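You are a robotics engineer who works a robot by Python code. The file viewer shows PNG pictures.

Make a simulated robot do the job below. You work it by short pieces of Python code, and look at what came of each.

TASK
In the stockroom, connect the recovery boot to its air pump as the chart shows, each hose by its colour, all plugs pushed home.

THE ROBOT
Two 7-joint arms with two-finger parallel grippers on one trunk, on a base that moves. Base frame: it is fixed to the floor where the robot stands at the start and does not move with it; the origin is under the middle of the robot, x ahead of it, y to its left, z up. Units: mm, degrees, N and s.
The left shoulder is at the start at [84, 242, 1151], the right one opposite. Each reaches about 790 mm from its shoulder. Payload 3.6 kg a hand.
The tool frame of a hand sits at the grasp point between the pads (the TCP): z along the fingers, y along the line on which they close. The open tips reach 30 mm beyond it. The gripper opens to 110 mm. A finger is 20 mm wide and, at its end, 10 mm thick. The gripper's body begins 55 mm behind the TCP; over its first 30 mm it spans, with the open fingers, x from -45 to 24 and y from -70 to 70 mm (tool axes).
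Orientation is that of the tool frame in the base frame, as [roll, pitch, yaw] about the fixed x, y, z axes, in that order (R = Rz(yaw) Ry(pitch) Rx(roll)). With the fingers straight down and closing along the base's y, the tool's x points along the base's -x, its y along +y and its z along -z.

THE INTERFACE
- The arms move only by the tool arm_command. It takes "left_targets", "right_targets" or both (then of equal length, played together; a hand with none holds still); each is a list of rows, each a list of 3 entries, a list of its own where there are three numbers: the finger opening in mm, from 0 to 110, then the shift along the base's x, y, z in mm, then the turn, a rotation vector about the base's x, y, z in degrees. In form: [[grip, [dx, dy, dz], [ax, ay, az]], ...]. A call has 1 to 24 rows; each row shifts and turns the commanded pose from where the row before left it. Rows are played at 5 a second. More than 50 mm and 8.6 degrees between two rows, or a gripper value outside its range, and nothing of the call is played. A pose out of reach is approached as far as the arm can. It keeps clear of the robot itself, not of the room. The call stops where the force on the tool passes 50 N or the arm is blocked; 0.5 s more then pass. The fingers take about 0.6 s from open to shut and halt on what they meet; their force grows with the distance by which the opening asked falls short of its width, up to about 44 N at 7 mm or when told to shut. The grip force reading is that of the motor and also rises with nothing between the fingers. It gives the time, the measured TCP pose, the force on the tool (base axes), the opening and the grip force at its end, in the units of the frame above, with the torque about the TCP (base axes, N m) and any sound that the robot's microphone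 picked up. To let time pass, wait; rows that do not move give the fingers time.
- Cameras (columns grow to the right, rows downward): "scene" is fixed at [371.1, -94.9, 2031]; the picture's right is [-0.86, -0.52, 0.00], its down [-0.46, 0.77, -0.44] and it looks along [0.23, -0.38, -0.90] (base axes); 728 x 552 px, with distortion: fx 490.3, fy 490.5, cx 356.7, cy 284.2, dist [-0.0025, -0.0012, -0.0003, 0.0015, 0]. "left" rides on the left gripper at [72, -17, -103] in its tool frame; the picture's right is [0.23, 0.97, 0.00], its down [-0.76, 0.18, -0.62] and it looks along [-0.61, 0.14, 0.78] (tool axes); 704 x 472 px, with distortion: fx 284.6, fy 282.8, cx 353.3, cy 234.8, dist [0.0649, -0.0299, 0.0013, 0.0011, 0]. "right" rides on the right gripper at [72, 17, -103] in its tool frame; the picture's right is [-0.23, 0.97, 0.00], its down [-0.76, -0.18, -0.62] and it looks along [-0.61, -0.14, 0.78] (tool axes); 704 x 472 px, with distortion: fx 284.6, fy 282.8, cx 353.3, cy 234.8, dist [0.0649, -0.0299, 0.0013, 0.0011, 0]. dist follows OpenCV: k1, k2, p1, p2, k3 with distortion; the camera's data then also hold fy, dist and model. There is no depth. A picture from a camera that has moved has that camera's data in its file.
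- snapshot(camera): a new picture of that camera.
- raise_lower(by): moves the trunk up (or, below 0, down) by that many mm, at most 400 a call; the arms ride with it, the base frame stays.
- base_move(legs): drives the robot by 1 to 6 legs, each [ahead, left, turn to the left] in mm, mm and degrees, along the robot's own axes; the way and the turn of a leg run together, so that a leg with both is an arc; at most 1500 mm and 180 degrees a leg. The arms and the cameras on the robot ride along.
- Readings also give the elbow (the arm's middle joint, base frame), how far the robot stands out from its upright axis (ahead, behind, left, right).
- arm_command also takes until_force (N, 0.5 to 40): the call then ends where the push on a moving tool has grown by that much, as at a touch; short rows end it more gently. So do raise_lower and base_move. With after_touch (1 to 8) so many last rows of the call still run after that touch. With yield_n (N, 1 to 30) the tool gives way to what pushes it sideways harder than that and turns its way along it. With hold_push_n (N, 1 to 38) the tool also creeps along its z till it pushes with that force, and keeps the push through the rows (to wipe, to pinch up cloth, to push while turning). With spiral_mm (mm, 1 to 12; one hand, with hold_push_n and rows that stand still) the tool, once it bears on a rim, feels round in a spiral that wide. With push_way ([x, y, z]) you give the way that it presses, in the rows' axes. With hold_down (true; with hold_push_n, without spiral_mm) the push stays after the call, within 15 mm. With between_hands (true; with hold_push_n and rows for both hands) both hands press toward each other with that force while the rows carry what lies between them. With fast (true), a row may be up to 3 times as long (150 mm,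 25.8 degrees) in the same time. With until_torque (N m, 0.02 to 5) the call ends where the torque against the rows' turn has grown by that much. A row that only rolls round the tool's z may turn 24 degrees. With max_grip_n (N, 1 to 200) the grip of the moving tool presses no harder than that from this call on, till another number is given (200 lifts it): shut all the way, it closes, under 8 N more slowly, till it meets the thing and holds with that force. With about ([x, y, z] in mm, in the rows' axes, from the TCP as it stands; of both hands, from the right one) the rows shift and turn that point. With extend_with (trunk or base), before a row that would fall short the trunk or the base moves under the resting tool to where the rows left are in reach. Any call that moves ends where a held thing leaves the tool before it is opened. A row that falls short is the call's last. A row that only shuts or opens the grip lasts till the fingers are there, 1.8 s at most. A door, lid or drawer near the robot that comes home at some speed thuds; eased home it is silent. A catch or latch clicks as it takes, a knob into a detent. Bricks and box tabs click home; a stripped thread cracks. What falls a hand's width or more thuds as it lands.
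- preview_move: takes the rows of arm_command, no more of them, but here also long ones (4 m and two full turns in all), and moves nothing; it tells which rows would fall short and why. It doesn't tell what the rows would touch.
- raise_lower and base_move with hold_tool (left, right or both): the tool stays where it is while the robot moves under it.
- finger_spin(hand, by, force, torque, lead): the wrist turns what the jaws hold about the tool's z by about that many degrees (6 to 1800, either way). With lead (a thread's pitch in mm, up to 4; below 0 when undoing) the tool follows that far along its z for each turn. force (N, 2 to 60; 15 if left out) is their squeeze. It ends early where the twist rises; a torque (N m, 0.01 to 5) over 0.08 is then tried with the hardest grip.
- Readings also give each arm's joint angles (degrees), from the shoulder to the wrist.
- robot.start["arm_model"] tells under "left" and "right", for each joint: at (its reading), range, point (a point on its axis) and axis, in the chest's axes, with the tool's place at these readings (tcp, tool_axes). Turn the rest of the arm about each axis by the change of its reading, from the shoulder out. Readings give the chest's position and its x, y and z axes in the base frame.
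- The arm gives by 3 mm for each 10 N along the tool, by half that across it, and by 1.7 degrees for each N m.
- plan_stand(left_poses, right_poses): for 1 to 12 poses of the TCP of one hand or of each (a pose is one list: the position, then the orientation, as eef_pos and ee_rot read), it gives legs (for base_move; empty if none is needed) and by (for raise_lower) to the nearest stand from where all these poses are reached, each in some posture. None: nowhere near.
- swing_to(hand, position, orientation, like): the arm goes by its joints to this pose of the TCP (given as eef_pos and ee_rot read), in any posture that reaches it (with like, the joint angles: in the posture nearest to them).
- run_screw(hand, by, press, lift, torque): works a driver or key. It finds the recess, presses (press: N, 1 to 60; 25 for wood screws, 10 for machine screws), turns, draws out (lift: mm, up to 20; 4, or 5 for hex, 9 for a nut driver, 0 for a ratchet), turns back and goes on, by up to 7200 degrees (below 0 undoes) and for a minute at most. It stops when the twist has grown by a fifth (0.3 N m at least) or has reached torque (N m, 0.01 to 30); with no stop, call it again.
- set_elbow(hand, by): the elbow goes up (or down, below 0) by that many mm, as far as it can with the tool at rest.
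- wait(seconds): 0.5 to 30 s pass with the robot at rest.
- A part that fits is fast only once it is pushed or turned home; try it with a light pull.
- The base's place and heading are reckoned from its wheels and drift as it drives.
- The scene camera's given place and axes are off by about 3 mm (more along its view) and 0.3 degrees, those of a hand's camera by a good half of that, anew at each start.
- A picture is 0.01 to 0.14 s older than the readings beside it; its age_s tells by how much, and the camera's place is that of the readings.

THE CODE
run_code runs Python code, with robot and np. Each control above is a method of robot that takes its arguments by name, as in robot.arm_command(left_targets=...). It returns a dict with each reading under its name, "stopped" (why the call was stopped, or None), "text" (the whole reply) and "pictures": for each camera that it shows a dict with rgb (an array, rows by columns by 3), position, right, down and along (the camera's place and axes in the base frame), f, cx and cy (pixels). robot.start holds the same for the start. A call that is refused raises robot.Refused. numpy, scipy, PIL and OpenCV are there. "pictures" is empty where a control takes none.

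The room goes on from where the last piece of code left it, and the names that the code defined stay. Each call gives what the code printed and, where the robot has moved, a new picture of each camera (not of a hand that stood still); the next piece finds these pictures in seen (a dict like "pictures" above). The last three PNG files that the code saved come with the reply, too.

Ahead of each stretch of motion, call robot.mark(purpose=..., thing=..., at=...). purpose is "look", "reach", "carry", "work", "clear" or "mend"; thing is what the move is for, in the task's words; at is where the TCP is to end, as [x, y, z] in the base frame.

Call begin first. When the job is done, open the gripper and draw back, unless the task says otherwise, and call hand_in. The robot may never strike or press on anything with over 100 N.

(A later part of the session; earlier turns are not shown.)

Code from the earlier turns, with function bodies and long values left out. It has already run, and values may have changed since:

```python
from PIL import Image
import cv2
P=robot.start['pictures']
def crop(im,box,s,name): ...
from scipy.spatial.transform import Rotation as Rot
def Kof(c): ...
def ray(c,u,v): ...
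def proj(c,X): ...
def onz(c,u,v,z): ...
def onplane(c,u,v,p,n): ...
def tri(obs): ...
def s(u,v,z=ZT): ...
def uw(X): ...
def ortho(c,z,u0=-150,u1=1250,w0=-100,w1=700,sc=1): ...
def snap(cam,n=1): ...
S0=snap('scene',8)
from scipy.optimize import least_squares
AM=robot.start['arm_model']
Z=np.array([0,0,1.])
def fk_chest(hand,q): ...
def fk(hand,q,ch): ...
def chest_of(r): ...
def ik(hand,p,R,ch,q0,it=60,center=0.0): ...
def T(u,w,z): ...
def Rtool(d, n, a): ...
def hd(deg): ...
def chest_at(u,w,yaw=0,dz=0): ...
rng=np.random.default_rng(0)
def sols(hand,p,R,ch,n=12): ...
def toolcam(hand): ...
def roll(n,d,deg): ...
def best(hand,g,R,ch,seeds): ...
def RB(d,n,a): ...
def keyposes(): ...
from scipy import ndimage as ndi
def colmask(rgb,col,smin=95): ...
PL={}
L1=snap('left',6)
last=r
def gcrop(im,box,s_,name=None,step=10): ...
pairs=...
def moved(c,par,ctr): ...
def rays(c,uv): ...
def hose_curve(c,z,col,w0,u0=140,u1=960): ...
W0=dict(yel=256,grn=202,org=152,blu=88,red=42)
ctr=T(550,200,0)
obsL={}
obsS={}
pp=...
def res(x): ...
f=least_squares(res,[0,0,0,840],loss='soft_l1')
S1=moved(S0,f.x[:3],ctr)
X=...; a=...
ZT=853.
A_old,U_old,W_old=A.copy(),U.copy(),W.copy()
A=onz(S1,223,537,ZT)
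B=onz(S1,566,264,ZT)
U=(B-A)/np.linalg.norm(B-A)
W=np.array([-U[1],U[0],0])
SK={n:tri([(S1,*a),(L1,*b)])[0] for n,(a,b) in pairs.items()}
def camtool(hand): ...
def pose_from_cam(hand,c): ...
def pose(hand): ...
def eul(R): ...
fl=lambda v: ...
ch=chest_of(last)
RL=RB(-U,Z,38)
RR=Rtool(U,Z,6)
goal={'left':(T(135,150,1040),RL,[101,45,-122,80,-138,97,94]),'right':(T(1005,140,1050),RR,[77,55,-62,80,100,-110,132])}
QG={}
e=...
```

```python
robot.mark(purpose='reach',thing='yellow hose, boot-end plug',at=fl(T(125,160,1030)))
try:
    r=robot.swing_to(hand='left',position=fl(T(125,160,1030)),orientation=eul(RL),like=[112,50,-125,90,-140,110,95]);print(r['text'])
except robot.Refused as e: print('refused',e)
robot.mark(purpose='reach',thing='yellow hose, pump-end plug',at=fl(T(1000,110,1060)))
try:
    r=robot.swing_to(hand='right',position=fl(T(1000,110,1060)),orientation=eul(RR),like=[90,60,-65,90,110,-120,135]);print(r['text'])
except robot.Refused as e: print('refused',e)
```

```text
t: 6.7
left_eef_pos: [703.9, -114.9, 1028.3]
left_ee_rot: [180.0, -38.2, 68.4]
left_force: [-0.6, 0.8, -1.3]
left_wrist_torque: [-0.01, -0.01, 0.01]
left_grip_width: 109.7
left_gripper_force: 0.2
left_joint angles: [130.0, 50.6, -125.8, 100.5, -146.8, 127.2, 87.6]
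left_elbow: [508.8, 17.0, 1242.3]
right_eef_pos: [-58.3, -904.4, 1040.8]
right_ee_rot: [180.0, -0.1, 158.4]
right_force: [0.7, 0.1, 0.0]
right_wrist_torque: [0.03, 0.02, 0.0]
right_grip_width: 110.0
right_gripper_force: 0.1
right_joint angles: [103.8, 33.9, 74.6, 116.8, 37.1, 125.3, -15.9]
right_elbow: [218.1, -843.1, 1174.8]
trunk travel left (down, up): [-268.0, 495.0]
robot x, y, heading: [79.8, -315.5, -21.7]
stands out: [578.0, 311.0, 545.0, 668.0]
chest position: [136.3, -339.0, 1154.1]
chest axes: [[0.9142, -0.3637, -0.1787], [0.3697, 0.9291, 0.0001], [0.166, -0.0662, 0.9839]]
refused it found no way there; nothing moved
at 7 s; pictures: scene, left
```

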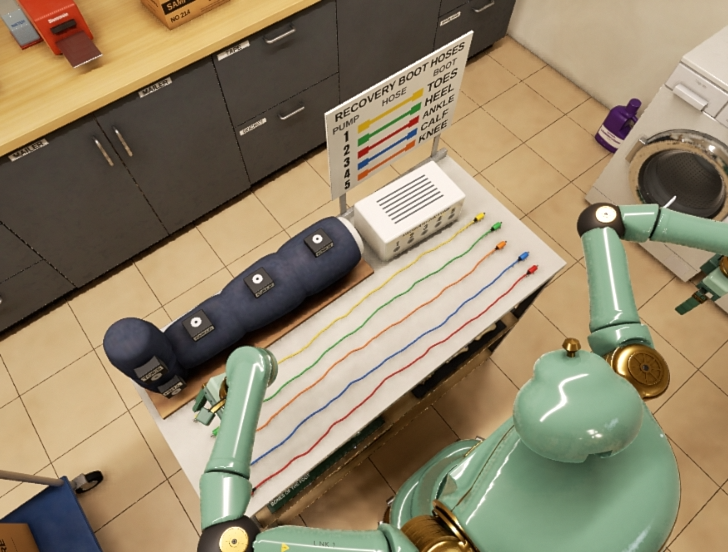

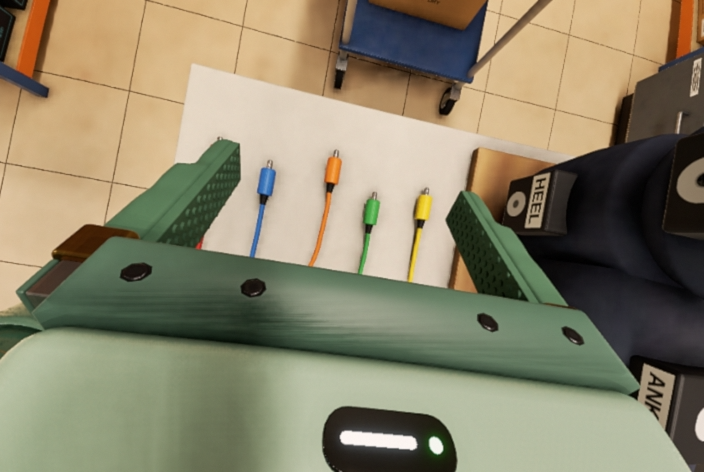

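```python
last=r;L2=snap('left',4);ch=chest_of(last)
q0=np.array(last['right_joint angles'])
def swing_stats(h,q0,q1,n=13):
    Ps=[];Wr=[];El=[]
    for t in np.linspace(0,1,n):
        p_,R_,pts,_=fk(h,q0+(q1-q0)*t,ch);Ps.append(p_);Wr.append(pts[5]);El.append(pts[3])
    Ps=np.array(Ps);a,b=Ps[0],Ps[-1];t=np.clip((Ps-a)@(b-a)/((b-a)@(b-a)),0,1)
    dev=np.linalg.norm(Ps-(a+t[:,None]*(b-a)),axis=1).max();sink=min(a[2],b[2])-Ps[:,2].min()
    return dev,sink,Ps,np.array(Wr),np.array(El),R_
from scipy.optimize import minimize
rgR=np.array(AM['right']['range'])
def cost(q):
    dev,sink,Ps,Wr,El,R_=swing_stats('right',q0,q,9)
    e=uw(Ps[-1]);ang=np.degrees(Rot.from_matrix(R_@RR.T).magnitude())
    c=max(0,dev-150)**2/50+max(0,sink-25)**2/20+ang*1.0+np.linalg.norm(e-[1000,130,1050])*.15
    c+=max(0,1030-e[2])**2/50+max(0,e[1]-140)**2/50+max(0,q[5]+40)**2/10+max(0,1010-El[:,2].min())**2/100*0
    c+=(np.maximum(0,q-rgR[:,1]+15)**2).sum()+(np.maximum(0,rgR[:,0]+15-q)**2).sum()+.1*abs(q[4]-100)+.1*abs(q[6]-125)+.1*abs(q[2]+55)
    return c
outs=[]
for i in range(6):
    x0=np.array([55,50,-30,80,80,-70,100.])+rng.normal(0,18,7)
    o=minimize(cost,x0,method='Powell',options=dict(maxfev=1200,xtol=.5,ftol=.01));outs.append((o.fun,o.x))
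for f_,q in sorted(outs,key=lambda o:o[0]):
    dev,sink,Ps,Wr,El,R_=swing_stats('right',q0,q)
    print(round(f_),q.round(),round(dev),round(sink),uw(Ps[-1]).round(),'el',uw(El[-1]).round(),round(np.degrees(Rot.from_matrix(R_@RR.T).magnitude())),np.round([R_[:,2]@U*100,R_[:,2]@W*100,R_[2,2]*100]))
```

```text
125 [155.  -8. 125. 108. 149. -38.  98.] 132 38 [1159.    2. 1181.] el [ 764.  -71. 1396.] 54 [ 83. -23. -51.]
129 [156.  19. 117. 121. 149. -37.  80.] 90 29 [1157. -213. 1017.] el [ 909.  -94. 1381.] 40 [ 34. -58. -74.]
130 [155.  -8. 119. 129. 149. -36.  90.] 111 35 [1119. -150. 1119.] el [ 765.  -75. 1399.] 51 [ 64. -51. -58.]
153 [156.   0.  95. 129. 149. -37.  62.] 109 8 [1136. -300. 1161.] el [ 816.  -86. 1406.] 55 [ 43. -73. -53.]
175 [155.  55. 106.  76. 112. -38. 101.] 44 31 [1404. -318. 1018.] el [1055. -168. 1275.] 60 [ 63. -64. -45.]
192 [155.  63. 108.  65. 106. -42. 105.] 50 32 [1438. -338. 1009.] el [1075. -191. 1240.] 65 [ 66. -66. -36.]
at 7 s; pictures: none, as the robot has not moved
```

```python
import time
def fk_many(hand,Q):
    m=AM[hand];n=len(Q);R=np.tile(np.eye(3),(n,1,1));t=np.zeros((n,3));pts=[]
    for i in range(7):
        p=np.array(m['point'][i]);a=np.array(m['axis'][i]);a=a/np.linalg.norm(a)
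        pts.append(R@p+t)
        Kx=np.array([[0,-a[2],a[1]],[a[2],0,-a[0]],[-a[1],a[0],0]]);an=np.radians(Q[:,i]-m['at'][i])[:,None,None]
        Ri=np.eye(3)+np.sin(an)*Kx+(1-np.cos(an))*(Kx@Kx)
        t=np.einsum('nij,nj->ni',R,p-Ri@p)+t;R=R@Ri
    cp,cR=ch;f_=lambda X:X@cR.T+cp
    return f_(R@np.array(m['tcp'])+t),cR@R@np.array(m['tool_axes']).T,f_(pts[3]),f_(pts[5])
def UW(X): return np.stack([(X-A)@U,(X-A)@W,X[...,2]],-1)
def seg(qa,qb,n=11):
    t=np.linspace(0,1,n);Q=qa[:,None]+(qb-qa)[:,None]*t[None,:,None];N=len(qa)
    p,R,el,wr=fk_many('right',Q.reshape(-1,7));p=UW(p).reshape(N,n,3);el=UW(el).reshape(N,n,3);wr=UW(wr).reshape(N,n,3)
    a,b=p[:,:1],p[:,-1:];tt=np.clip(((p-a)*(b-a)).sum(2)/(((b-a)**2).sum(2)+1e-9),0,1)
    dev=np.linalg.norm(p-a-tt[...,None]*(b-a),axis=2).max(1);sink=np.minimum(a[:,0,2],b[:,0,2])-p[...,2].min(1)
    L=np.linalg.norm(np.diff(p,axis=1),axis=2).sum(1)
    pen=np.maximum(0,dev-150)*5+np.maximum(0,sink-30)*10
    for X,mz in ((p,990),(el,980),(wr,1000)):
        pen+=np.maximum(0,np.minimum(X[...,1]+130,mz-X[...,2])).max(1)*10
        pen+=np.maximum(0,np.minimum(X[...,1]-200,1500-X[...,2])).max(1)*10
        pen+=np.maximum(0,np.minimum(860-X[...,0],-60-X[...,1])).max(1)*5
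    return L,pen,dev,sink,p,el
# end postures along the elbow's swivel
ends=[];q=np.array([90,60,-65,90,110,-120,135.]);pe=T(1000,110,1040)
for j3 in (-70,-55,-40,-25,-10,10):
    q=q.copy();q[2]=j3;q,e,m=ik('right',pe,RR,ch,q);ends.append(q);print(q.round(),round(e,4),uw(fk('right',q,ch)[2][3]).round())
best2=[]
for qe in ends[:5]:
    mu=(q0+qe)/2;Q=rng.uniform(rgR[:,0]+12,rgR[:,1]-12,(2500,7));
    for it in range(12):
        N=len(Q);a=seg(np.tile(q0,(N,1)),Q);b=seg(Q,np.tile(qe,(N,1)))
        c=a[0]+b[0]+a[1]+b[1]+.8*(np.abs(Q-q0).sum(1)+np.abs(Q-qe).sum(1))
        i=np.argsort(c);el_=Q[i[:40]];k=i[0];bb=(c[k],Q[k].copy(),qe,a[0][k],b[0][k],a[1][k],b[1][k],a[2][k],b[2][k])
        Q=np.clip(np.r_[el_,np.repeat(el_,15,0)+rng.normal(0,22*.8**it,(600,7))],rgR[:,0]+10,rgR[:,1]-10)
    best2.append(bb);print(round(bb[0]),bb[1].round(),np.round(bb[3:]),uw(fk('right',bb[1],ch)[0]).round())
```

```text
[ 100.   74.  -76.  100.  138. -136.  165.] 0.0 [1076. -154. 1158.]
[  92.   73.  -65.  100.  139. -141.  169.] 0.0 [1075. -151. 1146.]
[  86.   72.  -58.  100.  141. -145.  172.] 0.0001 [1074. -148. 1136.]
[  86.   72.  -58.  100.  141. -145.  172.] 0.0002 [1074. -148. 1136.]
[  86.   72.  -58.  100.  141. -145.  172.] 0.0003 [1074. -148. 1136.]
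[  86.   72.  -58.  100.  141. -145.  172.] 0.0004 [1074. -148. 1136.]
2110 [-15.  34. 111.  87. 146. -97.  -5.] [530. 701.   0.   0. 150. 123.] [1260. -242. 1127.]
2060 [-15.  35. 110.  85. 141. -91.  55.] [526. 672.   0.   0. 150. 100.] [1279. -238. 1122.]
2022 [-16.  32. 108.  87. 147. -94. 116.] [528. 629.   1.   0. 150.  88.] [1256. -236. 1117.]
2025 [-14.  36. 113.  87. 140. -98.  80.] [532. 637.   0.   0. 150.  85.] [1270. -248. 1128.]
2024 [ -16.   33.  115.   91.  145. -100.  139.] [519. 640.   0.   0. 143.  89.] [1245. -262. 1135.]
at 7 s; pictures: none, as the robot has not moved
```

```python
qe,e,m=ik('right',T(1000,150,985),RR,ch,[85,55,-66,75,110,-118,140.]);print(qe.round(),e)
def seg(qa,qb,n=11):
    t=np.linspace(0,1,n);Q=qa[:,None]+(qb-qa)[:,None]*t[None,:,None];N=len(qa)
    p,R,el,wr=fk_many('right',Q.reshape(-1,7));p=UW(p).reshape(N,n,3);el=UW(el).reshape(N,n,3);wr=UW(wr).reshape(N,n,3)
    a,b=p[:,:1],p[:,-1:];tt=np.clip(((p-a)*(b-a)).sum(2)/(((b-a)**2).sum(2)+1e-9),0,1)
    dev=np.linalg.norm(p-a-tt[...,None]*(b-a),axis=2).max(1);sink=np.minimum(a[:,0,2],b[:,0,2])-p[...,2].min(1)
    L=np.linalg.norm(np.diff(p,axis=1),axis=2).sum(1)
    pen=np.maximum(0,dev-175)*5+np.maximum(0,sink-35)*10
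    for X,mz in ((p,965),(el,960),(wr,970)):
        pen+=np.maximum(0,np.minimum(X[...,1]+110,mz-X[...,2])).max(1)*10
        pen+=np.maximum(0,np.minimum(X[...,1]-220,1500-X[...,2])).max(1)*10
    for X in (p,wr): pen+=np.maximum(0,np.minimum(860-X[...,0],-60-X[...,1])).max(1)*5
    pen+=np.maximum(0,830-el[...,0]).max(1)*5
    return L,pen,dev,sink,p,el
for mu in ([25,35,0,110,70,0,60],[30,60,-20,110,70,-30,60],[40,50,30,100,50,20,0],[10,70,0,120,90,-40,90]):
    Q=np.clip(np.array(mu)+rng.normal(0,20,(800,7)),rgR[:,0]+10,rgR[:,1]-10)
    for it in range(14):
        N=len(Q);a=seg(np.tile(q0,(N,1)),Q);b=seg(Q,np.tile(qe,(N,1)))
        c=a[0]+b[0]+a[1]+b[1]+1.0*(np.abs(Q-q0).sum(1)+np.abs(Q-qe).sum(1))
        i=np.argsort(c);el_=Q[i[:40]];k=i[0];bb=(c[k],Q[k].copy(),qe,a[0][k],b[0][k],a[1][k],b[1][k],a[2][k],b[2][k])
        Q=np.clip(np.r_[el_,np.repeat(el_,15,0)+rng.normal(0,12*.8**it,(600,7))],rgR[:,0]+10,rgR[:,1]-10)
    print(round(bb[0]),bb[1].round(),np.round(bb[3:]),uw(fk('right',bb[1],ch)[0]).round())
a=seg(q0[None],bb[1][None]);b=seg(bb[1][None],qe[None])
print(np.c_[np.r_[a[4][0],b[4][0]],np.r_[a[5][0],b[5][0]]].round())
```

```text
[  87.   68.  -68.   92.  125. -127.  157.] 4.854953074167031e-07
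2291 [-23.  28.  80. 104. 124. -15.  47.] [496. 822.   0.   0. 175. 173.] [1301. -138. 1119.]
2445 [ 19.  79.  68.  18. 127. -31.  66.] [634. 766.   3.   0. 176. 174.] [1540. -129. 1168.]
2268 [-16.  32.  89.  93. 125. -39.  46.] [514. 786.   0.   0. 174. 142.] [1329. -161. 1123.]
2259 [ -7.  33.  92.  92. 125. -48.  98.] [509. 792.   0.   0. 171. 153.] [1325. -169. 1138.]
[[1139. -259. 1041.  981.  -23. 1174.]
 [1163. -306. 1042.  981.  -23. 1126.]
 [1197. -345. 1063.  981.  -33. 1078.]
 [1236. -368. 1098.  981.  -51. 1034.]
 [1276. -369. 1138.  980.  -78.  994.]
 [1311. -348. 1175.  980. -112.  960.]
 [1337. -312. 1199.  979. -153.  934.]
 [1352. -267. 1207.  979. -197.  915.]
 [1355. -223. 1197.  979. -245.  906.]
 [1345. -188. 1173.  978. -293.  907.]
 [1325. -169. 1138.  978. -341.  917.]
 [1325. -169. 1138.  978. -341.  917.]
 [1272.  -33. 1130.  992. -292.  918.]
 [1193.   74. 1133. 1003. -246.  928.]
 [1104.  149. 1137. 1013. -205.  946.]
 [1020.  194. 1132. 1021. -171.  969.]
 [ 953.  214. 1115. 1028. -145.  996.]
 [ 912.  219. 1089. 1035. -126. 1025.]
 [ 899.  213. 1057. 1041. -115. 1054.]
 [ 913.  199. 1026. 1048. -111. 1082.]
 [ 950.  178. 1001. 1055. -115. 1107.]
 [1000.  150.  985. 1062. -124. 1128.]]
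at 7 s; pictures: none, as the robot has not moved
```

```python
def search(mu,j3max,j6max):
    lo=rgR[:,0]+10;hi=rgR[:,1]-10;hi[2]=j3max;hi[5]=j6max
    Q=np.clip(np.array(mu)+rng.normal(0,25,(1500,7)),lo,hi)
    for it in range(16):
        N=len(Q);a=seg(np.tile(q0,(N,1)),Q);pe=a[4][:,-1]
        c=a[0]+a[1]+np.linalg.norm(pe-[1000,200,980],axis=1)+.7*(np.abs(Q-qe).sum(1))
        i=np.argsort(c);el_=Q[i[:40]];k=i[0];bb=(c[k],Q[k].copy(),a[0][k],a[1][k],a[2][k],a[3][k],pe[k],a[5][k][-1])
        Q=np.clip(np.r_[el_,np.repeat(el_,15,0)+rng.normal(0,14*.8**it,(600,7))],lo,hi)
    print(round(bb[0]),bb[1].round(),np.round(bb[2:6]),bb[6].round(),bb[7].round());return bb
for j3m in (60,30,0,-30):
    for mu in ([25,35,0,110,100,-40,90],[0,60,0,100,130,-60,110]): search(mu,j3m,-25)
```

```text
1142 [ 60.   4.  60.  92. 125. -25. 160.] [603.   0. 172.   0.] [1201.  128. 1207.] [832. -21. 960.]
1140 [ 60.   4.  60.  91. 126. -25. 157.] [606.   0. 173.   0.] [1200.  132. 1204.] [830. -21. 960.]
1503 [ 71.   6.  30. 134.  75. -25. 158.] [675.   0. 175.   0.] [ 930.  -68. 1476.] [ 830.   17. 1022.]
1502 [ 72.   6.  30. 134.  92. -25. 156.] [674.   0. 175.   0.] [ 918.  -89. 1476.] [ 830.   18. 1026.]
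1714 [ 92.  36.   0. 134. -57. -57. 140.] [726.   0. 173.   0.] [ 939. -227. 1527.] [ 967.  -11. 1143.]
1639 [111.  73.   0.  13. 154. -25. 156.] [752.   0. 175.   0.] [1496.  -42. 1363.] [1082. -180. 1197.]
1794 [149.  70. -30.  17. 140. -25. 156.] [817.   0. 174.   0.] [1444. -114. 1526.] [1072. -206. 1257.]
1923 [ 78. 117. -30.  35. 154. -25. 155.] [897.   0. 175.   0.] [1473. -296. 1441.] [1068. -376. 1222.]
at 7 s; pictures: none, as the robot has not moved
```

```python
res2=[]
for mu in ([60,10,60,92,100,-10,120],[50,20,50,100,80,10,80],[-7,33,92,92,125,-48,98],[20,20,70,100,110,0,80],[30,20,40,110,60,40,40]):
    mu=np.r_[mu,qe];lo=np.tile(rgR[:,0]+10,2);hi=np.tile(rgR[:,1]-12,2);hi[9]=-35;hi[12]=-60
    Q=np.clip(mu+rng.normal(0,15,(800,14)),lo,hi)
    for it in range(30):
        N=len(Q);a=seg(np.tile(q0,(N,1)),Q[:,:7]);b=seg(Q[:,:7],Q[:,7:]);pe=b[4][:,-1]
        c=a[0]+b[0]+a[1]+b[1]+1.0*np.linalg.norm(pe-[1000,220,960],axis=1)+.5*(np.abs(Q[:,:7]-q0).sum(1)+np.abs(Q[:,:7]-Q[:,7:]).sum(1)+1.3*np.abs(Q[:,7:]-[80,50,-64,70,105,-112,137]).sum(1))
        i=np.argsort(c);el_=Q[i[:40]];k=i[0];bb=(c[k],Q[k].copy(),a[0][k],b[0][k],a[1][k],b[1][k],a[2][k],b[2][k],pe[k])
        Q=np.clip(np.r_[el_,np.repeat(el_,15,0)+rng.normal(0,9*.9**it,(600,14))],lo,hi)
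    res2.append(bb);print(round(bb[0]),bb[1].round(),np.round(bb[2:8]),uw(fk('right',bb[1][:7],ch)[0]).round(),bb[8].round())
bb=min(res2,key=lambda b:b[0]);qm,qf=bb[1][:7],bb[1][7:]
a=seg(q0[None],qm[None]);b=seg(qm[None],qf[None])
print(np.c_[np.r_[a[4][0],b[4][0]],np.r_[a[5][0],b[5][0]]].round())
R_=fk('right',qf,ch)[1];print(np.degrees(Rot.from_matrix(R_@RR.T).magnitude()),np.round([R_[:,2]@U*100,R_[:,2]@W*100,R_[2,2]*100]))
```

```text
1614 [ 78.  39.  53.  12.  33.  78. 133.  70.  64. -35.  12. 148. -66. 138.] [521. 283.   0.   0. 137. 108.] [1368.   77. 1006.] [1306.  192.  978.]
1599 [ -26.   17.   52.  126.   52.   99.   67.   53.   68.  -35.  117.   82.
 -101.  132.] [158. 848.   0.   0.  46. 172.] [1146. -261. 1113.] [943. 183. 993.]
1648 [   5.   31.  105.   82.  130.  -83.   46.   66.   48.  -35.   82.  102.
 -145.  126.] [507. 606.   0.   0. 159.  74.] [1315. -205. 1067.] [1003.  214.  965.]
1659 [ -25.   16.   57.  132.   80.   59.  110.   57.   65.  -35.  106.   96.
 -111.  137.] [307. 789.   0.   0. 113. 173.] [1173. -183. 1137.] [969. 184. 978.]
1561 [-32.  25.  41. 132.  54. 105.   9.  44.  83. -35. 107. 101. -60. 112.] [261. 705.   0.   0.  97. 160.] [1123. -201. 1115.] [973. 178. 973.]
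[[1139. -259. 1041.  981.  -23. 1174.]
 [1142. -286. 1060.  977.  -21. 1117.]
 [1143. -303. 1084.  972.  -32. 1060.]
 [1144. -309. 1111.  968.  -56. 1007.]
 [1144. -305. 1135.  963.  -93.  960.]
 [1143. -291. 1155.  958. -140.  922.]
 [1141. -272. 1166.  953. -195.  896.]
 [1138. -249. 1167.  947. -256.  884.]
 [1135. -228. 1158.  942. -318.  886.]
 [1129. -210. 1140.  936. -380.  902.]
 [1123. -201. 1115.  931. -436.  933.]
 [1123. -201. 1115.  931. -436.  933.]
 [1110. -105. 1124.  955. -395.  923.]
 [1077.  -14. 1136.  978. -354.  922.]
 [1029.   67. 1143.  999. -315.  929.]
 [ 972.  131. 1142. 1019. -280.  944.]
 [ 918.  177. 1127. 1036. -250.  966.]
 [ 879.  206. 1100. 1051. -227.  992.]
 [ 864.  220. 1063. 1065. -212. 1023.]
 [ 876.  220. 1025. 1076. -204. 1055.]
 [ 915.  206.  993. 1085. -205. 1087.]
 [ 973.  178.  973. 1091. -215. 1118.]]
43.854648319758766 [-23.  59. -77.]
at 7 s; pictures: none, as the robot has not moved
```

```python
pm,Rm,_,_=fk('right',qm,ch);pf,Rf,_,_=fk('right',qf,ch)
robot.mark(purpose='reach',thing='yellow hose, pump-end plug',at=fl(pf))
try:
    r=robot.swing_to(hand='right',position=fl(pm),orientation=eul(Rm),like=fl(qm));qq=np.array(r['right_joint angles']);print(r['t'],r['stopped'],qq,qm.round())
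    if r['stopped'] is None and np.abs(qq-qm).max()<15:
        r=robot.swing_to(hand='right',position=fl(pf),orientation=eul(Rf),like=fl(qf));print(r['text'],qf.round())
except robot.Refused as e: print('refused',e)
```

```text
refused it found no way there; nothing moved
at 7 s; pictures: scene
```

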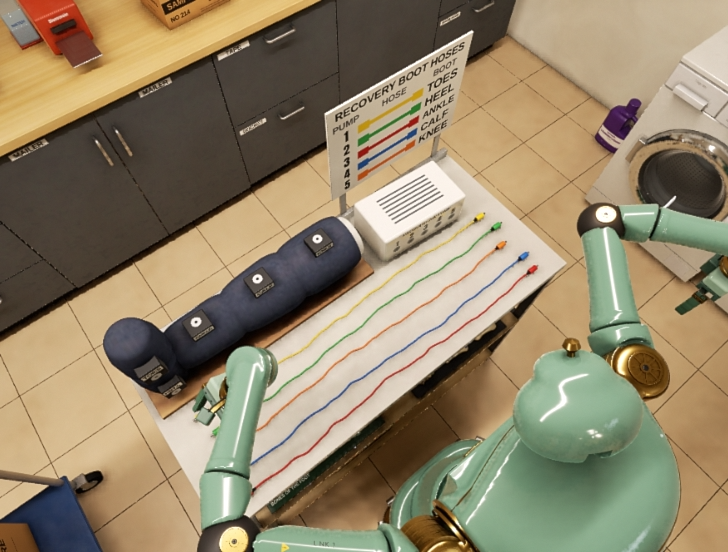

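```python
def rows_of(p0,R0,wps,grip=110):
    rows=[]
    for p,R in wps:
        rows.append([grip,fl(p-p0),fl(np.degrees(Rot.from_matrix(R@R0.T).as_rotvec()))]);p0,R0=p,R
    return rows
p0,R0_=pose('right')
def tcp_at(g,R): return g-22*R[:,2]
R1_=Rtool(hd(-3.7),Z,6)
w=[(T(1000,150,1000),RR),(tcp_at(PL['yel','R'],RR),RR),(T(950,200,950),Rtool(hd(-45),Z,6)),(tcp_at(SK['p1']-14*W,R1_),R1_)]
r=robot.preview_move(right_targets=rows_of(p0,R0_,w));print(r['text']);print({k:v for k,v in r.items() if k not in('text','pictures')})
RRB=RB(U,Z,10);R1B=RB(hd(-3.7),Z,10)
w=[(T(1100,0,1020),RB(hd(-180),Z,0)),(T(1000,150,1000),RRB),(tcp_at(PL['yel','R'],RRB),RRB),(T(950,200,950),RB(hd(-45),Z,10)),(tcp_at(SK['p1']-14*W,R1B),R1B)]
r=robot.preview_move(right_targets=rows_of(p0,R0_,w));print(r['text'])
```

```text
right hand would fall short: row 2, 3 (row 2: joint 7 at its end (1 is at the shoulder); short by 34.0 mm and 0.0 degrees; another posture of the arm reaches the last pose; with extend_with the robot looks for a place from which the rows are in reach)
{'stopped': None, 'right hand would fall short': 'row 2, 3 (row 2: joint 7 at its end (1 is at the shoulder); short by 34.0 mm and 0.0 degrees; another posture of the arm reaches the last pose; with extend_with the robot looks for a place from which the rows are in reach)'}
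every row is in reach
at 7 s; pictures: scene
```

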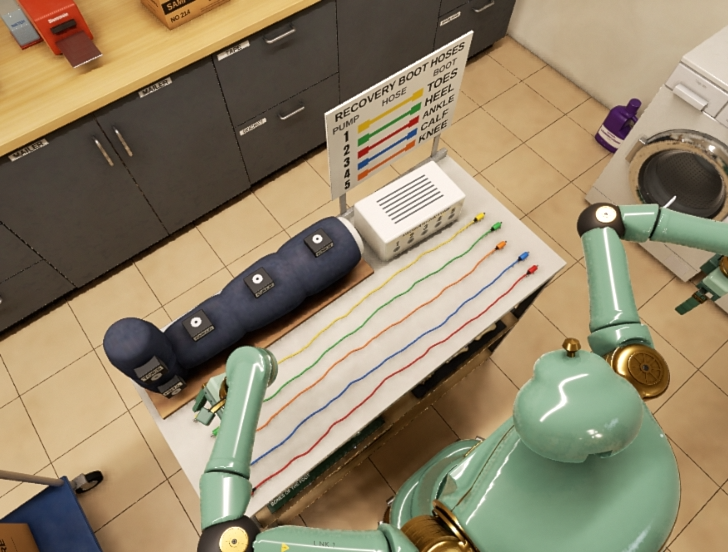

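```python
cands=[]
for pos,Rc,sd in ((T(1010,100,1040),Rf,qf),(T(1050,110,1060),Rtool(hd(-20),Z,45),[40,70,-30,115,100,-55,70]),(T(1080,100,1100),Rtool(hd(-30),Z,65),[30,60,-20,120,100,-45,70]),
                  (T(1150,100,1050),Rtool(hd(-60),Z,35),[45,70,-30,90,110,-70,100]),(T(1200,100,1100),Rtool(hd(-60),Z,60),[40,50,-10,90,110,-50,100])):
    q,e,m=ik('right',pos,Rc,ch,sd);print(uw(pos),q.round(),round(e,4),round(m))
    if e<1e-3 and q[5]<-25 and m>5: cands.append((pos,Rc,q))
for pos,Rc,q in cands:
    try:
        robot.mark(purpose='reach',thing='yellow hose, pump-end plug',at=fl(pos))
        r=robot.swing_to(hand='right',position=fl(pos),orientation=eul(Rc),like=fl(q));print(r['text'],q.round());break
    except robot.Refused as e: print('refused',uw(pos),e)
```

```text
[1010.  100. 1040.] [ 44. 110. -40. 115. 125. -46.  94.] 0.0 29
[1050.  110. 1060.] [ 41. 110. -34. 124.  81. -58.  75.] 0.0 20
[1080.  100. 1100.] [ 41. 118. -41. 131.  45. -55. 110.] 0.0 13
[1150.  100. 1050.] [  56.   90.  -36.  104.   93. -108.  106.] 0.0 40
[1200.  100. 1100.] [ 40. 102. -30. 109.  66. -87. 110.] 0.0 35
t: 15.4
left_eef_pos: [703.8, -115.1, 1028.4]
left_ee_rot: [-179.9, -38.2, 68.3]
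left_force: [-0.2, -0.2, -0.5]
left_wrist_torque: [0.01, 0.0, -0.01]
left_grip_width: 109.7
left_gripper_force: 0.0
left_joint angles: [130.2, 50.4, -126.3, 100.5, -146.3, 126.7, 87.9]
left_elbow: [509.8, 17.1, 1244.2]
right_eef_pos: [321.5, -912.9, 1038.9]
right_ee_rot: [140.4, -4.3, 84.5]
right_force: [-0.3, -0.6, 0.3]
right_wrist_torque: [-0.03, 0.01, -0.01]
right_grip_width: 110.0
right_gripper_force: 0.1
right_joint angles: [42.6, 110.8, -40.0, 115.6, 125.1, -44.8, 93.1]
right_elbow: [-73.0, -834.9, 1239.5]
trunk travel left (down, up): [-268.0, 495.0]
robot x, y, heading: [79.8, -315.5, -21.7]
stands out: [578.0, 311.0, 545.0, 605.0]
chest position: [136.1, -338.9, 1154.4]
chest axes: [[0.9143, -0.3638, -0.1783], [0.3697, 0.9291, 0.0002], [0.1656, -0.0661, 0.984]] [ 44. 110. -40. 115. 125. -46.  94.]
at 15 s; pictures: scene, right
```

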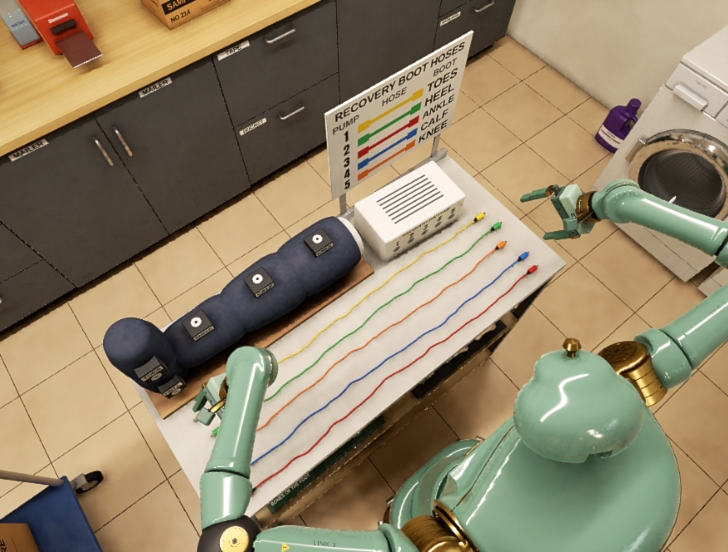

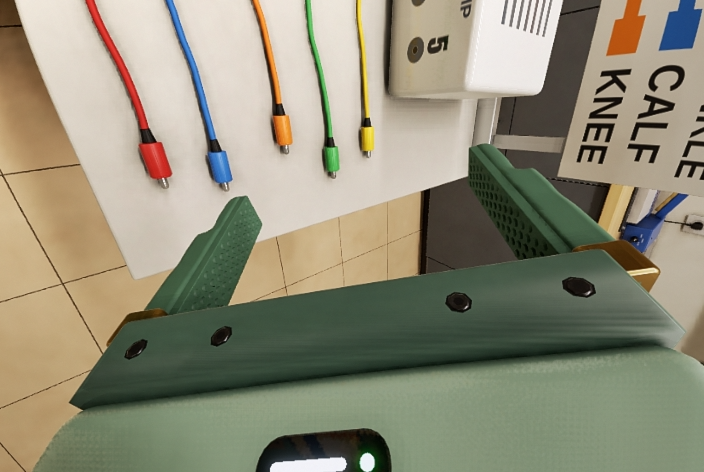

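```python
last=r;R2=snap('right',5);L2=snap('left',5);ch=chest_of(last)
gcrop(L2['rgb'],(200,130,560,250),4,'a.png')
gcrop(R2['rgb'],(120,20,500,240),4,'b.png')
p0,R0_=pose('right')
w=[(T(1000,240,960),RR),(tcp_at(PL['yel','R'],RR),RR),(T(950,200,950),Rtool(hd(-45),Z,6)),(tcp_at(SK['p1']-14*W,R1_),R1_),(T(900,150,1000),Rtool(hd(-45),Z,10)),(tcp_at(PL['red','R'],Rtool(U,Z,12)),Rtool(U,Z,12))]
print(robot.preview_move(right_targets=rows_of(p0,R0_,w))['text'])
p0,R0_=pose('left');Rt=RB(W,roll(Z,W,-15),38);Rh=RB(W,roll(Z,W,-40),38)
w=[(tcp_at(PL['yel','L'],RL),RL),(T(90,200,1000),RB(hd(45),Z,38)),(tcp_at(SK['toes']-14*W,Rt),Rt),(T(100,150,1000),RB(hd(45),Z,38)),(tcp_at(PL['grn','L'],RL),RL),(T(90,200,930),RB(hd(45),Z,38)),(tcp_at(SK['heel']-14*W,Rh),Rh)]
print(robot.preview_move(left_targets=rows_of(p0,R0_,w))['text'])
```

```text
every row is in reach
every row is in reach
at 15 s; pictures: scene, a.png, b.png
```

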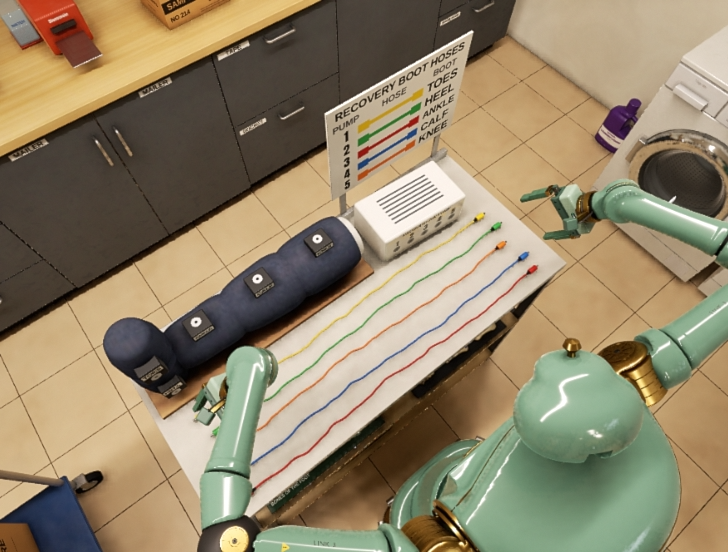

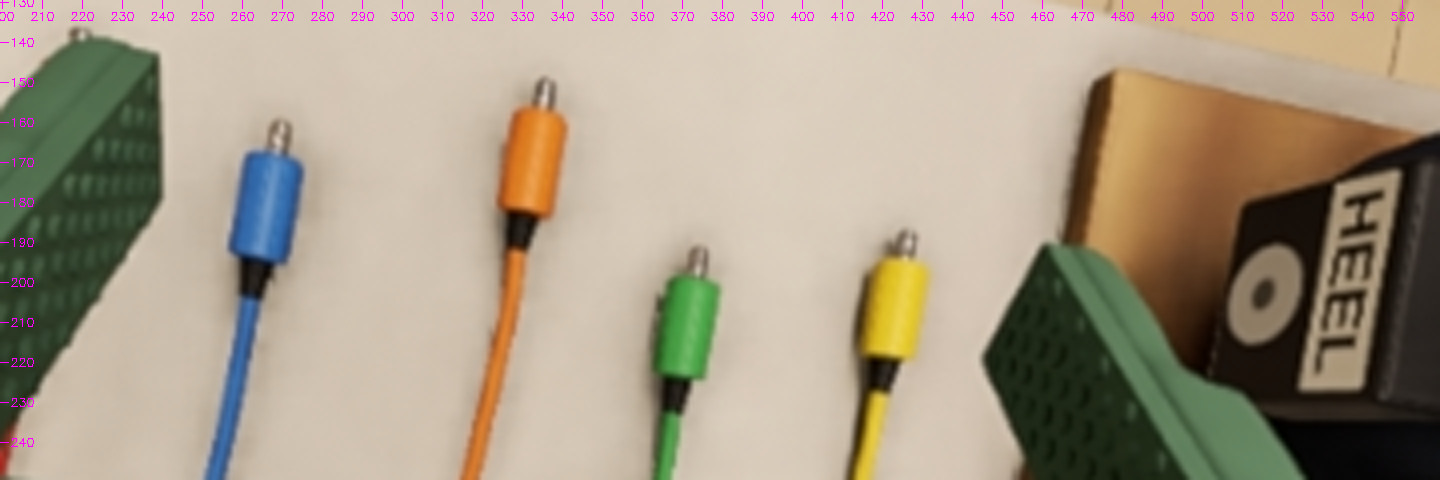

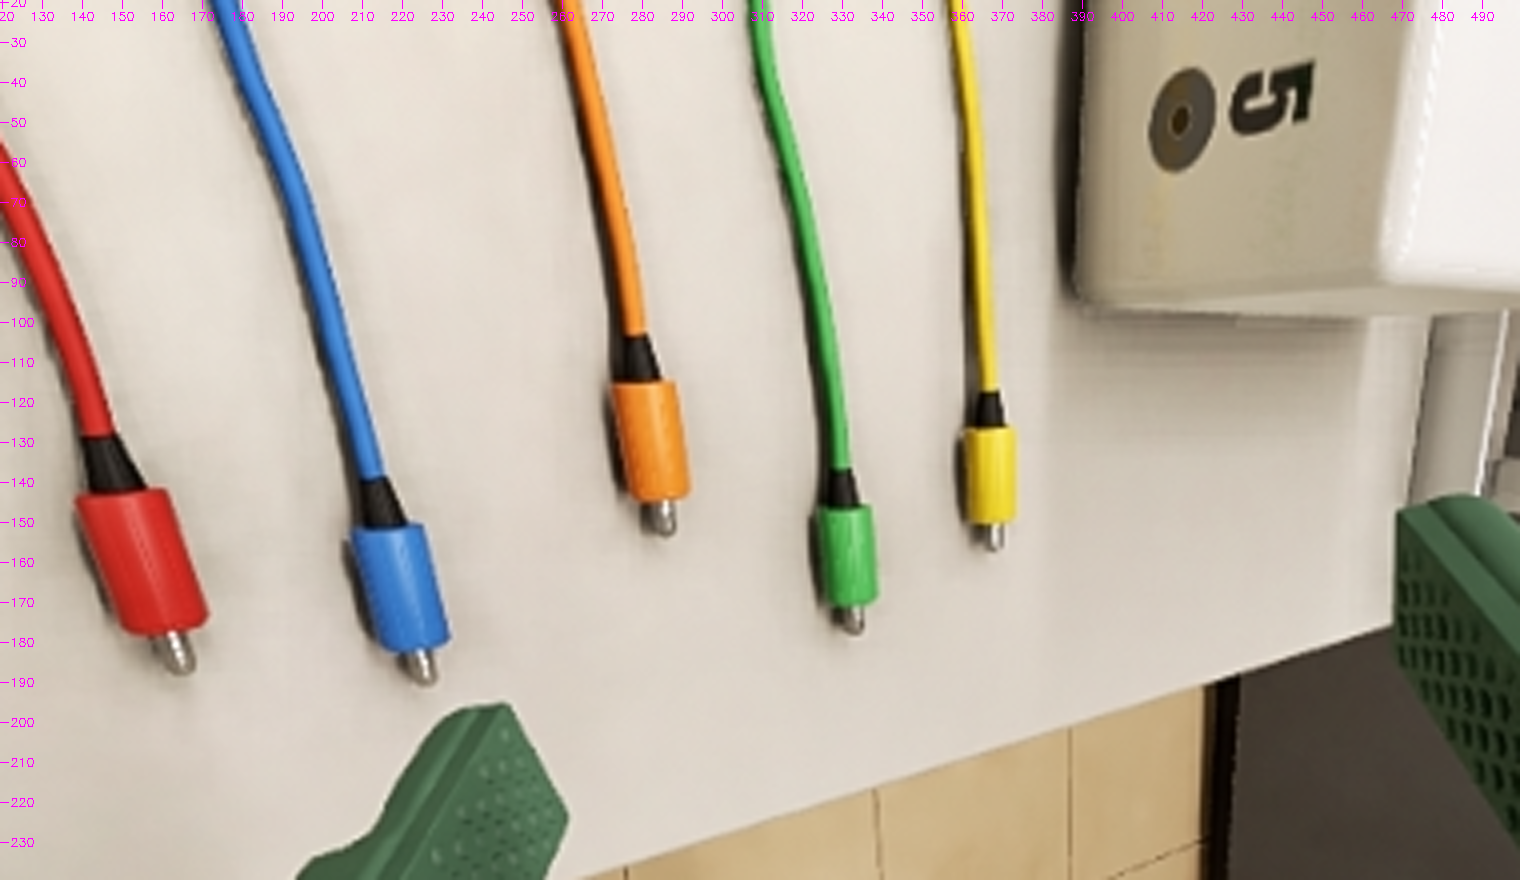

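```python
def tcam(hand,dt=np.zeros(3)):
    t,Rc=camtool(hand);c=dict(P[hand]);c.update(position=t+dt,right=Rc[:,0],down=Rc[:,1],along=Rc[:,2]);return c
tips={'left':[((239,142.7),(10,-54.85,30)),((240,178.7),(-10,-54.85,30)),((461.3,190.3),(10,54.85,30)),((445,218.5),(-10,54.85,30))],
      'right':[((246.5,195),(10,-55,30)),((261.7,224),(-10,-55,30)),((468.5,147),(10,55,30)),((468,181),(-10,55,30))]}
for h in tips:
    f_=least_squares(lambda x:(proj(tcam(h,x),[b for a,b in tips[h]])-np.array([a for a,b in tips[h]])).ravel(),np.zeros(3));print(h,f_.x,f_.fun)
print('left L1-L2')
cl={'yel':((600.5,272),(423,206.7)),'grn':((618,247.5),(371,211.3)),'org':((661,228.7),(332.6,170)),'blu':((684.5,191.5),(265.8,181.2)),'heel':((600.4,322),(515.3,203))}
for n,(a,b) in cl.items():
    X,e=tri([(L1,*a),(L2,*b)]);ref=SK[n] if n in SK else PL[n,'L'];print(n,uw(X),e,uw(ref),uw(tri([(S1,*proj(S1,ref)[0]),(L2,*b)])[0]))
cr={'yel':(366.8,138),'grn':(331.3,158),'org':(282.3,129.5),'blu':(219.6,166.3),'red':(155,159.8)}
for n,b in cr.items():
    ref=PL[n,'R'];X,e=tri([(S1,*proj(S1,ref)[0]),(R2,*b)]);print(n,uw(X),e,uw(ref),uw(onz(R2,*b,861)))
X,e=tri([(L1,59.5,213.9),(R2,414.6,49.6)]);print('p5',uw(X),e)
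print('pump top corner',uw(onplane(R2,465,89,SK['p5'],hd(-3.7))),'bottom',uw(onplane(R2,389,93,SK['p5'],hd(-3.7))))
```

```text
left [-3.3  1.6  3.8] [ 0.4 -1.6  0.2  1.  -0.1 -0.9 -0.6  1.8]
right [-1.6 -1.5  5.2] [-0.6 -1.4  0.9  0.1  0.1 -1.4 -0.4  2.8]
left L1-L2
yel [ 86.3 253.2 858.6] [0.8, 0.8] [ 92.2 251.2 861. ] [107.8 205.4 990.2]
grn [102.  197.9 859.1] [0.8, 0.8] [108.3 196.1 861. ] [102.7 203.2 836.5]
org [ 67.4 150.7 858.3] [0.5, 0.5] [ 73.6 149.  861. ] [ 70.7 150.3 859.9]
blu [ 92.9  88.1 859.5] [0.2, 0.2] [ 98.5  87.  861. ] [ 95.4  87.9 857.6]
heel [ 75.7 317.  915. ] [0.1, 0.1] [ 81.9 313.2 918.6] [ 80.8 309.  927. ]
yel [999.6 252.8 863.1] [0.1, 0.1] [1000.8  253.4  861. ] [999.9 254.6 861. ]
grn [1014.4  201.1  864. ] [0.4, 0.4] [1016.   201.6  861. ] [1015.2  203.4  861. ]
org [980.8 149.7 863.6] [0.6, 0.6] [982.1 149.7 861. ] [981.1 151.4 861. ]
blu [1005.6   87.9  862.3] [0.5, 0.5] [1006.4   87.6  861. ] [1005.9   88.7  861. ]
red [994.   44.4 862.4] [0.5, 0.5] [995.   44.1 861. ] [994.  45. 861.]
p5 [917.5 291.4 895.8] [0.3, 0.3]
pump top corner [956.8 289.  960.5] bottom [954.4 289.2 861.5]
at 15 s; pictures: none, as the robot has not moved
```

```python
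tl,tr=tcam('left'),tcam('right')
for n,a,b in [('led',(435.5,445),(367,462)),('s1',(135,271),(135,349)),('s2',(253,288),(220,336)),('s3',(487,322),(458,302)),('s4',(572,335),(578,286)),('plate',(112,238),(128,322)),('plate',(41,330),(70,402)),('plate',(640,390),(686,333)),('gold',(53,250),(108,335))]:
    print(n,*tri([(tl,*a),(tr,*b)]))
from scipy.spatial.transform import Slerp
def path(start,wps,step=40,astep=8,blend=25,ease=True):
    # start/wps: (p,R,grip). Straight legs with rounded corners, even pace, eased ends.
    pts=[start]+list(wps);ds=[]
    for a,b in zip(pts,pts[1:]):
        ds.append(max(np.linalg.norm(b[0]-a[0])/step,np.degrees(Rot.from_matrix(b[1]@a[1].T).magnitude())/astep,1e-3))
    S_=np.r_[0,np.cumsum(ds)];sl=Slerp(S_,Rot.from_matrix([p[1] for p in pts]))
    n=int(np.ceil(S_[-1]+(1.0 if ease else 0)));n=max(n,1)
    wt=np.ones(n)
    if ease and n>=3: wt[0]=.55;wt[-1]=.45
    ss=np.cumsum(wt)/wt.sum()*S_[-1];ss[-1]=S_[-1]
    Pp=np.array([p[0] for p in pts]);G=[p[2] for p in pts]
    at=lambda x:np.array([np.interp(x,S_,Pp[:,i]) for i in range(3)])
    out=[]
    for x in ss:
        hw=min(blend/step,x,S_[-1]-x)
        p=np.mean([at(x+hw*k) for k in np.linspace(-1,1,7)],0)
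        out.append((p,sl(min(x,S_[-1])).as_matrix(),float(np.interp(x,S_,G))))
    return out
GR={'left':110.,'right':110.}
def here(h): p,R=pose(h);return (p,R,GR[h])
def torows(st,ps):
    rows=[];p0,R0=st[0],st[1]
    for p,R,g in ps:
        rows.append([round(float(g),1),fl(p-p0),fl(np.degrees(Rot.from_matrix(R@R0.T).as_rotvec()))]);p0,R0=p,R
    return rows
def brief(r,hs):
    print('t',r['t'],'stopped:',r['stopped'],*[f'{k}: {v}' for k,v in r.items() if k not in robot.start and k not in('pictures','text')])
    for h in hs:
        print(' ',h,'uw',uw(np.array(r[h+'_eef_pos'])),'F(u,w,z)',np.array([np.array(r[h+'_force'])@v for v in (U,W,Z)]),'grip',r[h+'_grip_width'],r[h+'_gripper_force'],'q',np.round(r[h+'_joint angles']))
def play(rows,check=True,**kw):
    global last
    n=max(len(v) for v in rows.values())
    for h in rows: rows[h]=rows[h]+[[rows[h][-1][0],[0,0,0],[0,0,0]]]*(n-len(rows[h]))
    k=int(np.ceil(n/24));m=int(np.ceil(n/k))
    for i in range(0,n,m):
        a={h+'_targets':v[i:i+m] for h,v in rows.items()}
        if check:
            t=robot.preview_move(**a)['text']
            if 'every row is in reach' not in t: print('PREVIEW',t);return None
        last=r=robot.arm_command(**a,**kw)
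        for h in rows: GR[h]=rows[h][min(n,i+m)-1][0]
        if r['stopped']: break
    brief(r,rows);return r
def go(left=None,right=None,step=40,astep=8,blend=25,**kw):
    rows={}
    for h,w in (('left',left),('right',right)):
        if w: st=here(h);rows[h]=torows(st,path(st,w,step,astep,blend))
    return play(rows,**kw)
PLUG_L,PLUG_R,PIN=27.,7.3,9.
def grasp_pose(c,d,R,clear=1.5,back=3.5):
    # c: centre of the plug body on the table, d: pin direction. Lowest fingertip corner 'clear' over the table, front corner 'back' behind the plug's front
    cs=[R@np.array([x,0,30.]) for x in (-10,10)]
    p=c.copy();p=p+Z*((-PLUG_R+clear)-min(k[2] for k in cs))
    return p+d*((PLUG_L/2-back)-max(k@d for k in cs))
RR=Rtool(U,Z,3)
gL=grasp_pose(T(87,253,859.5),-U,RL);gR=grasp_pose(T(1000,253,862),U,RR)
print(uw(gL),uw(gR))
```

```text
led [ 23.    7.3 -89.6] [1.4, 1.4]
s1 [ 21.4 -49.  -64. ] [1.5, 1.5]
s2 [ 21.5 -26.8 -64.2] [1.4, 1.4]
s3 [ 21.3  26.9 -63.9] [1.6, 1.6]
s4 [ 21.5  49.  -63.9] [1.6, 1.6]
plate [ 19.8 -59.1 -54.3] [1.2, 1.2]
plate [ 22.1 -55.  -76.9] [0.2, 0.2]
plate [ 21.6  57.7 -75.6] [1.4, 1.4]
gold [ 10.1 -76.3 -50.6] [0.3, 0.3]
[103.3 253.  883.5] [998.4 253.  886.7]
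at 15 s; pictures: none, as the robot has not moved
```

```python
RR=Rtool(U,Z,4);gR=grasp_pose(T(1000,253,862),U,RR)
robot.mark(purpose='reach',thing='yellow hose, both plugs',at=fl(gL))
r=go(left=[(gL+Z*45,RL,36)],right=[(T(1003,215,985),RR,45),(gR+Z*45,RR,36)],step=32)
L3=snap('left',4);R3=snap('right',4)
Image.fromarray(np.hstack([gcrop(L3['rgb'],(270,130,450,280),4),gcrop(R3['rgb'],(270,70,450,220),4)])).save('a.png')
```

```text
t 18.8 stopped: None left joints allow a turn about the tool's z of: [270.0, -90.0] right joints allow a turn about the tool's z of: [60.0, -290.0]
  left uw [103.7 254.2 929.2] F(u,w,z) [ 0.3 -0.4  0.2] grip 36.0 0.0 q [ 107.   38. -119.   68. -143.  108.   88.]
  right uw [1000.9  251.8  933.1] F(u,w,z) [-0.3 -0.6 -0.8] grip 36.0 0.0 q [-60. 140.  38.  56. 146. -81. 116.]
at 19 s; pictures: scene, right, left, a.png
```

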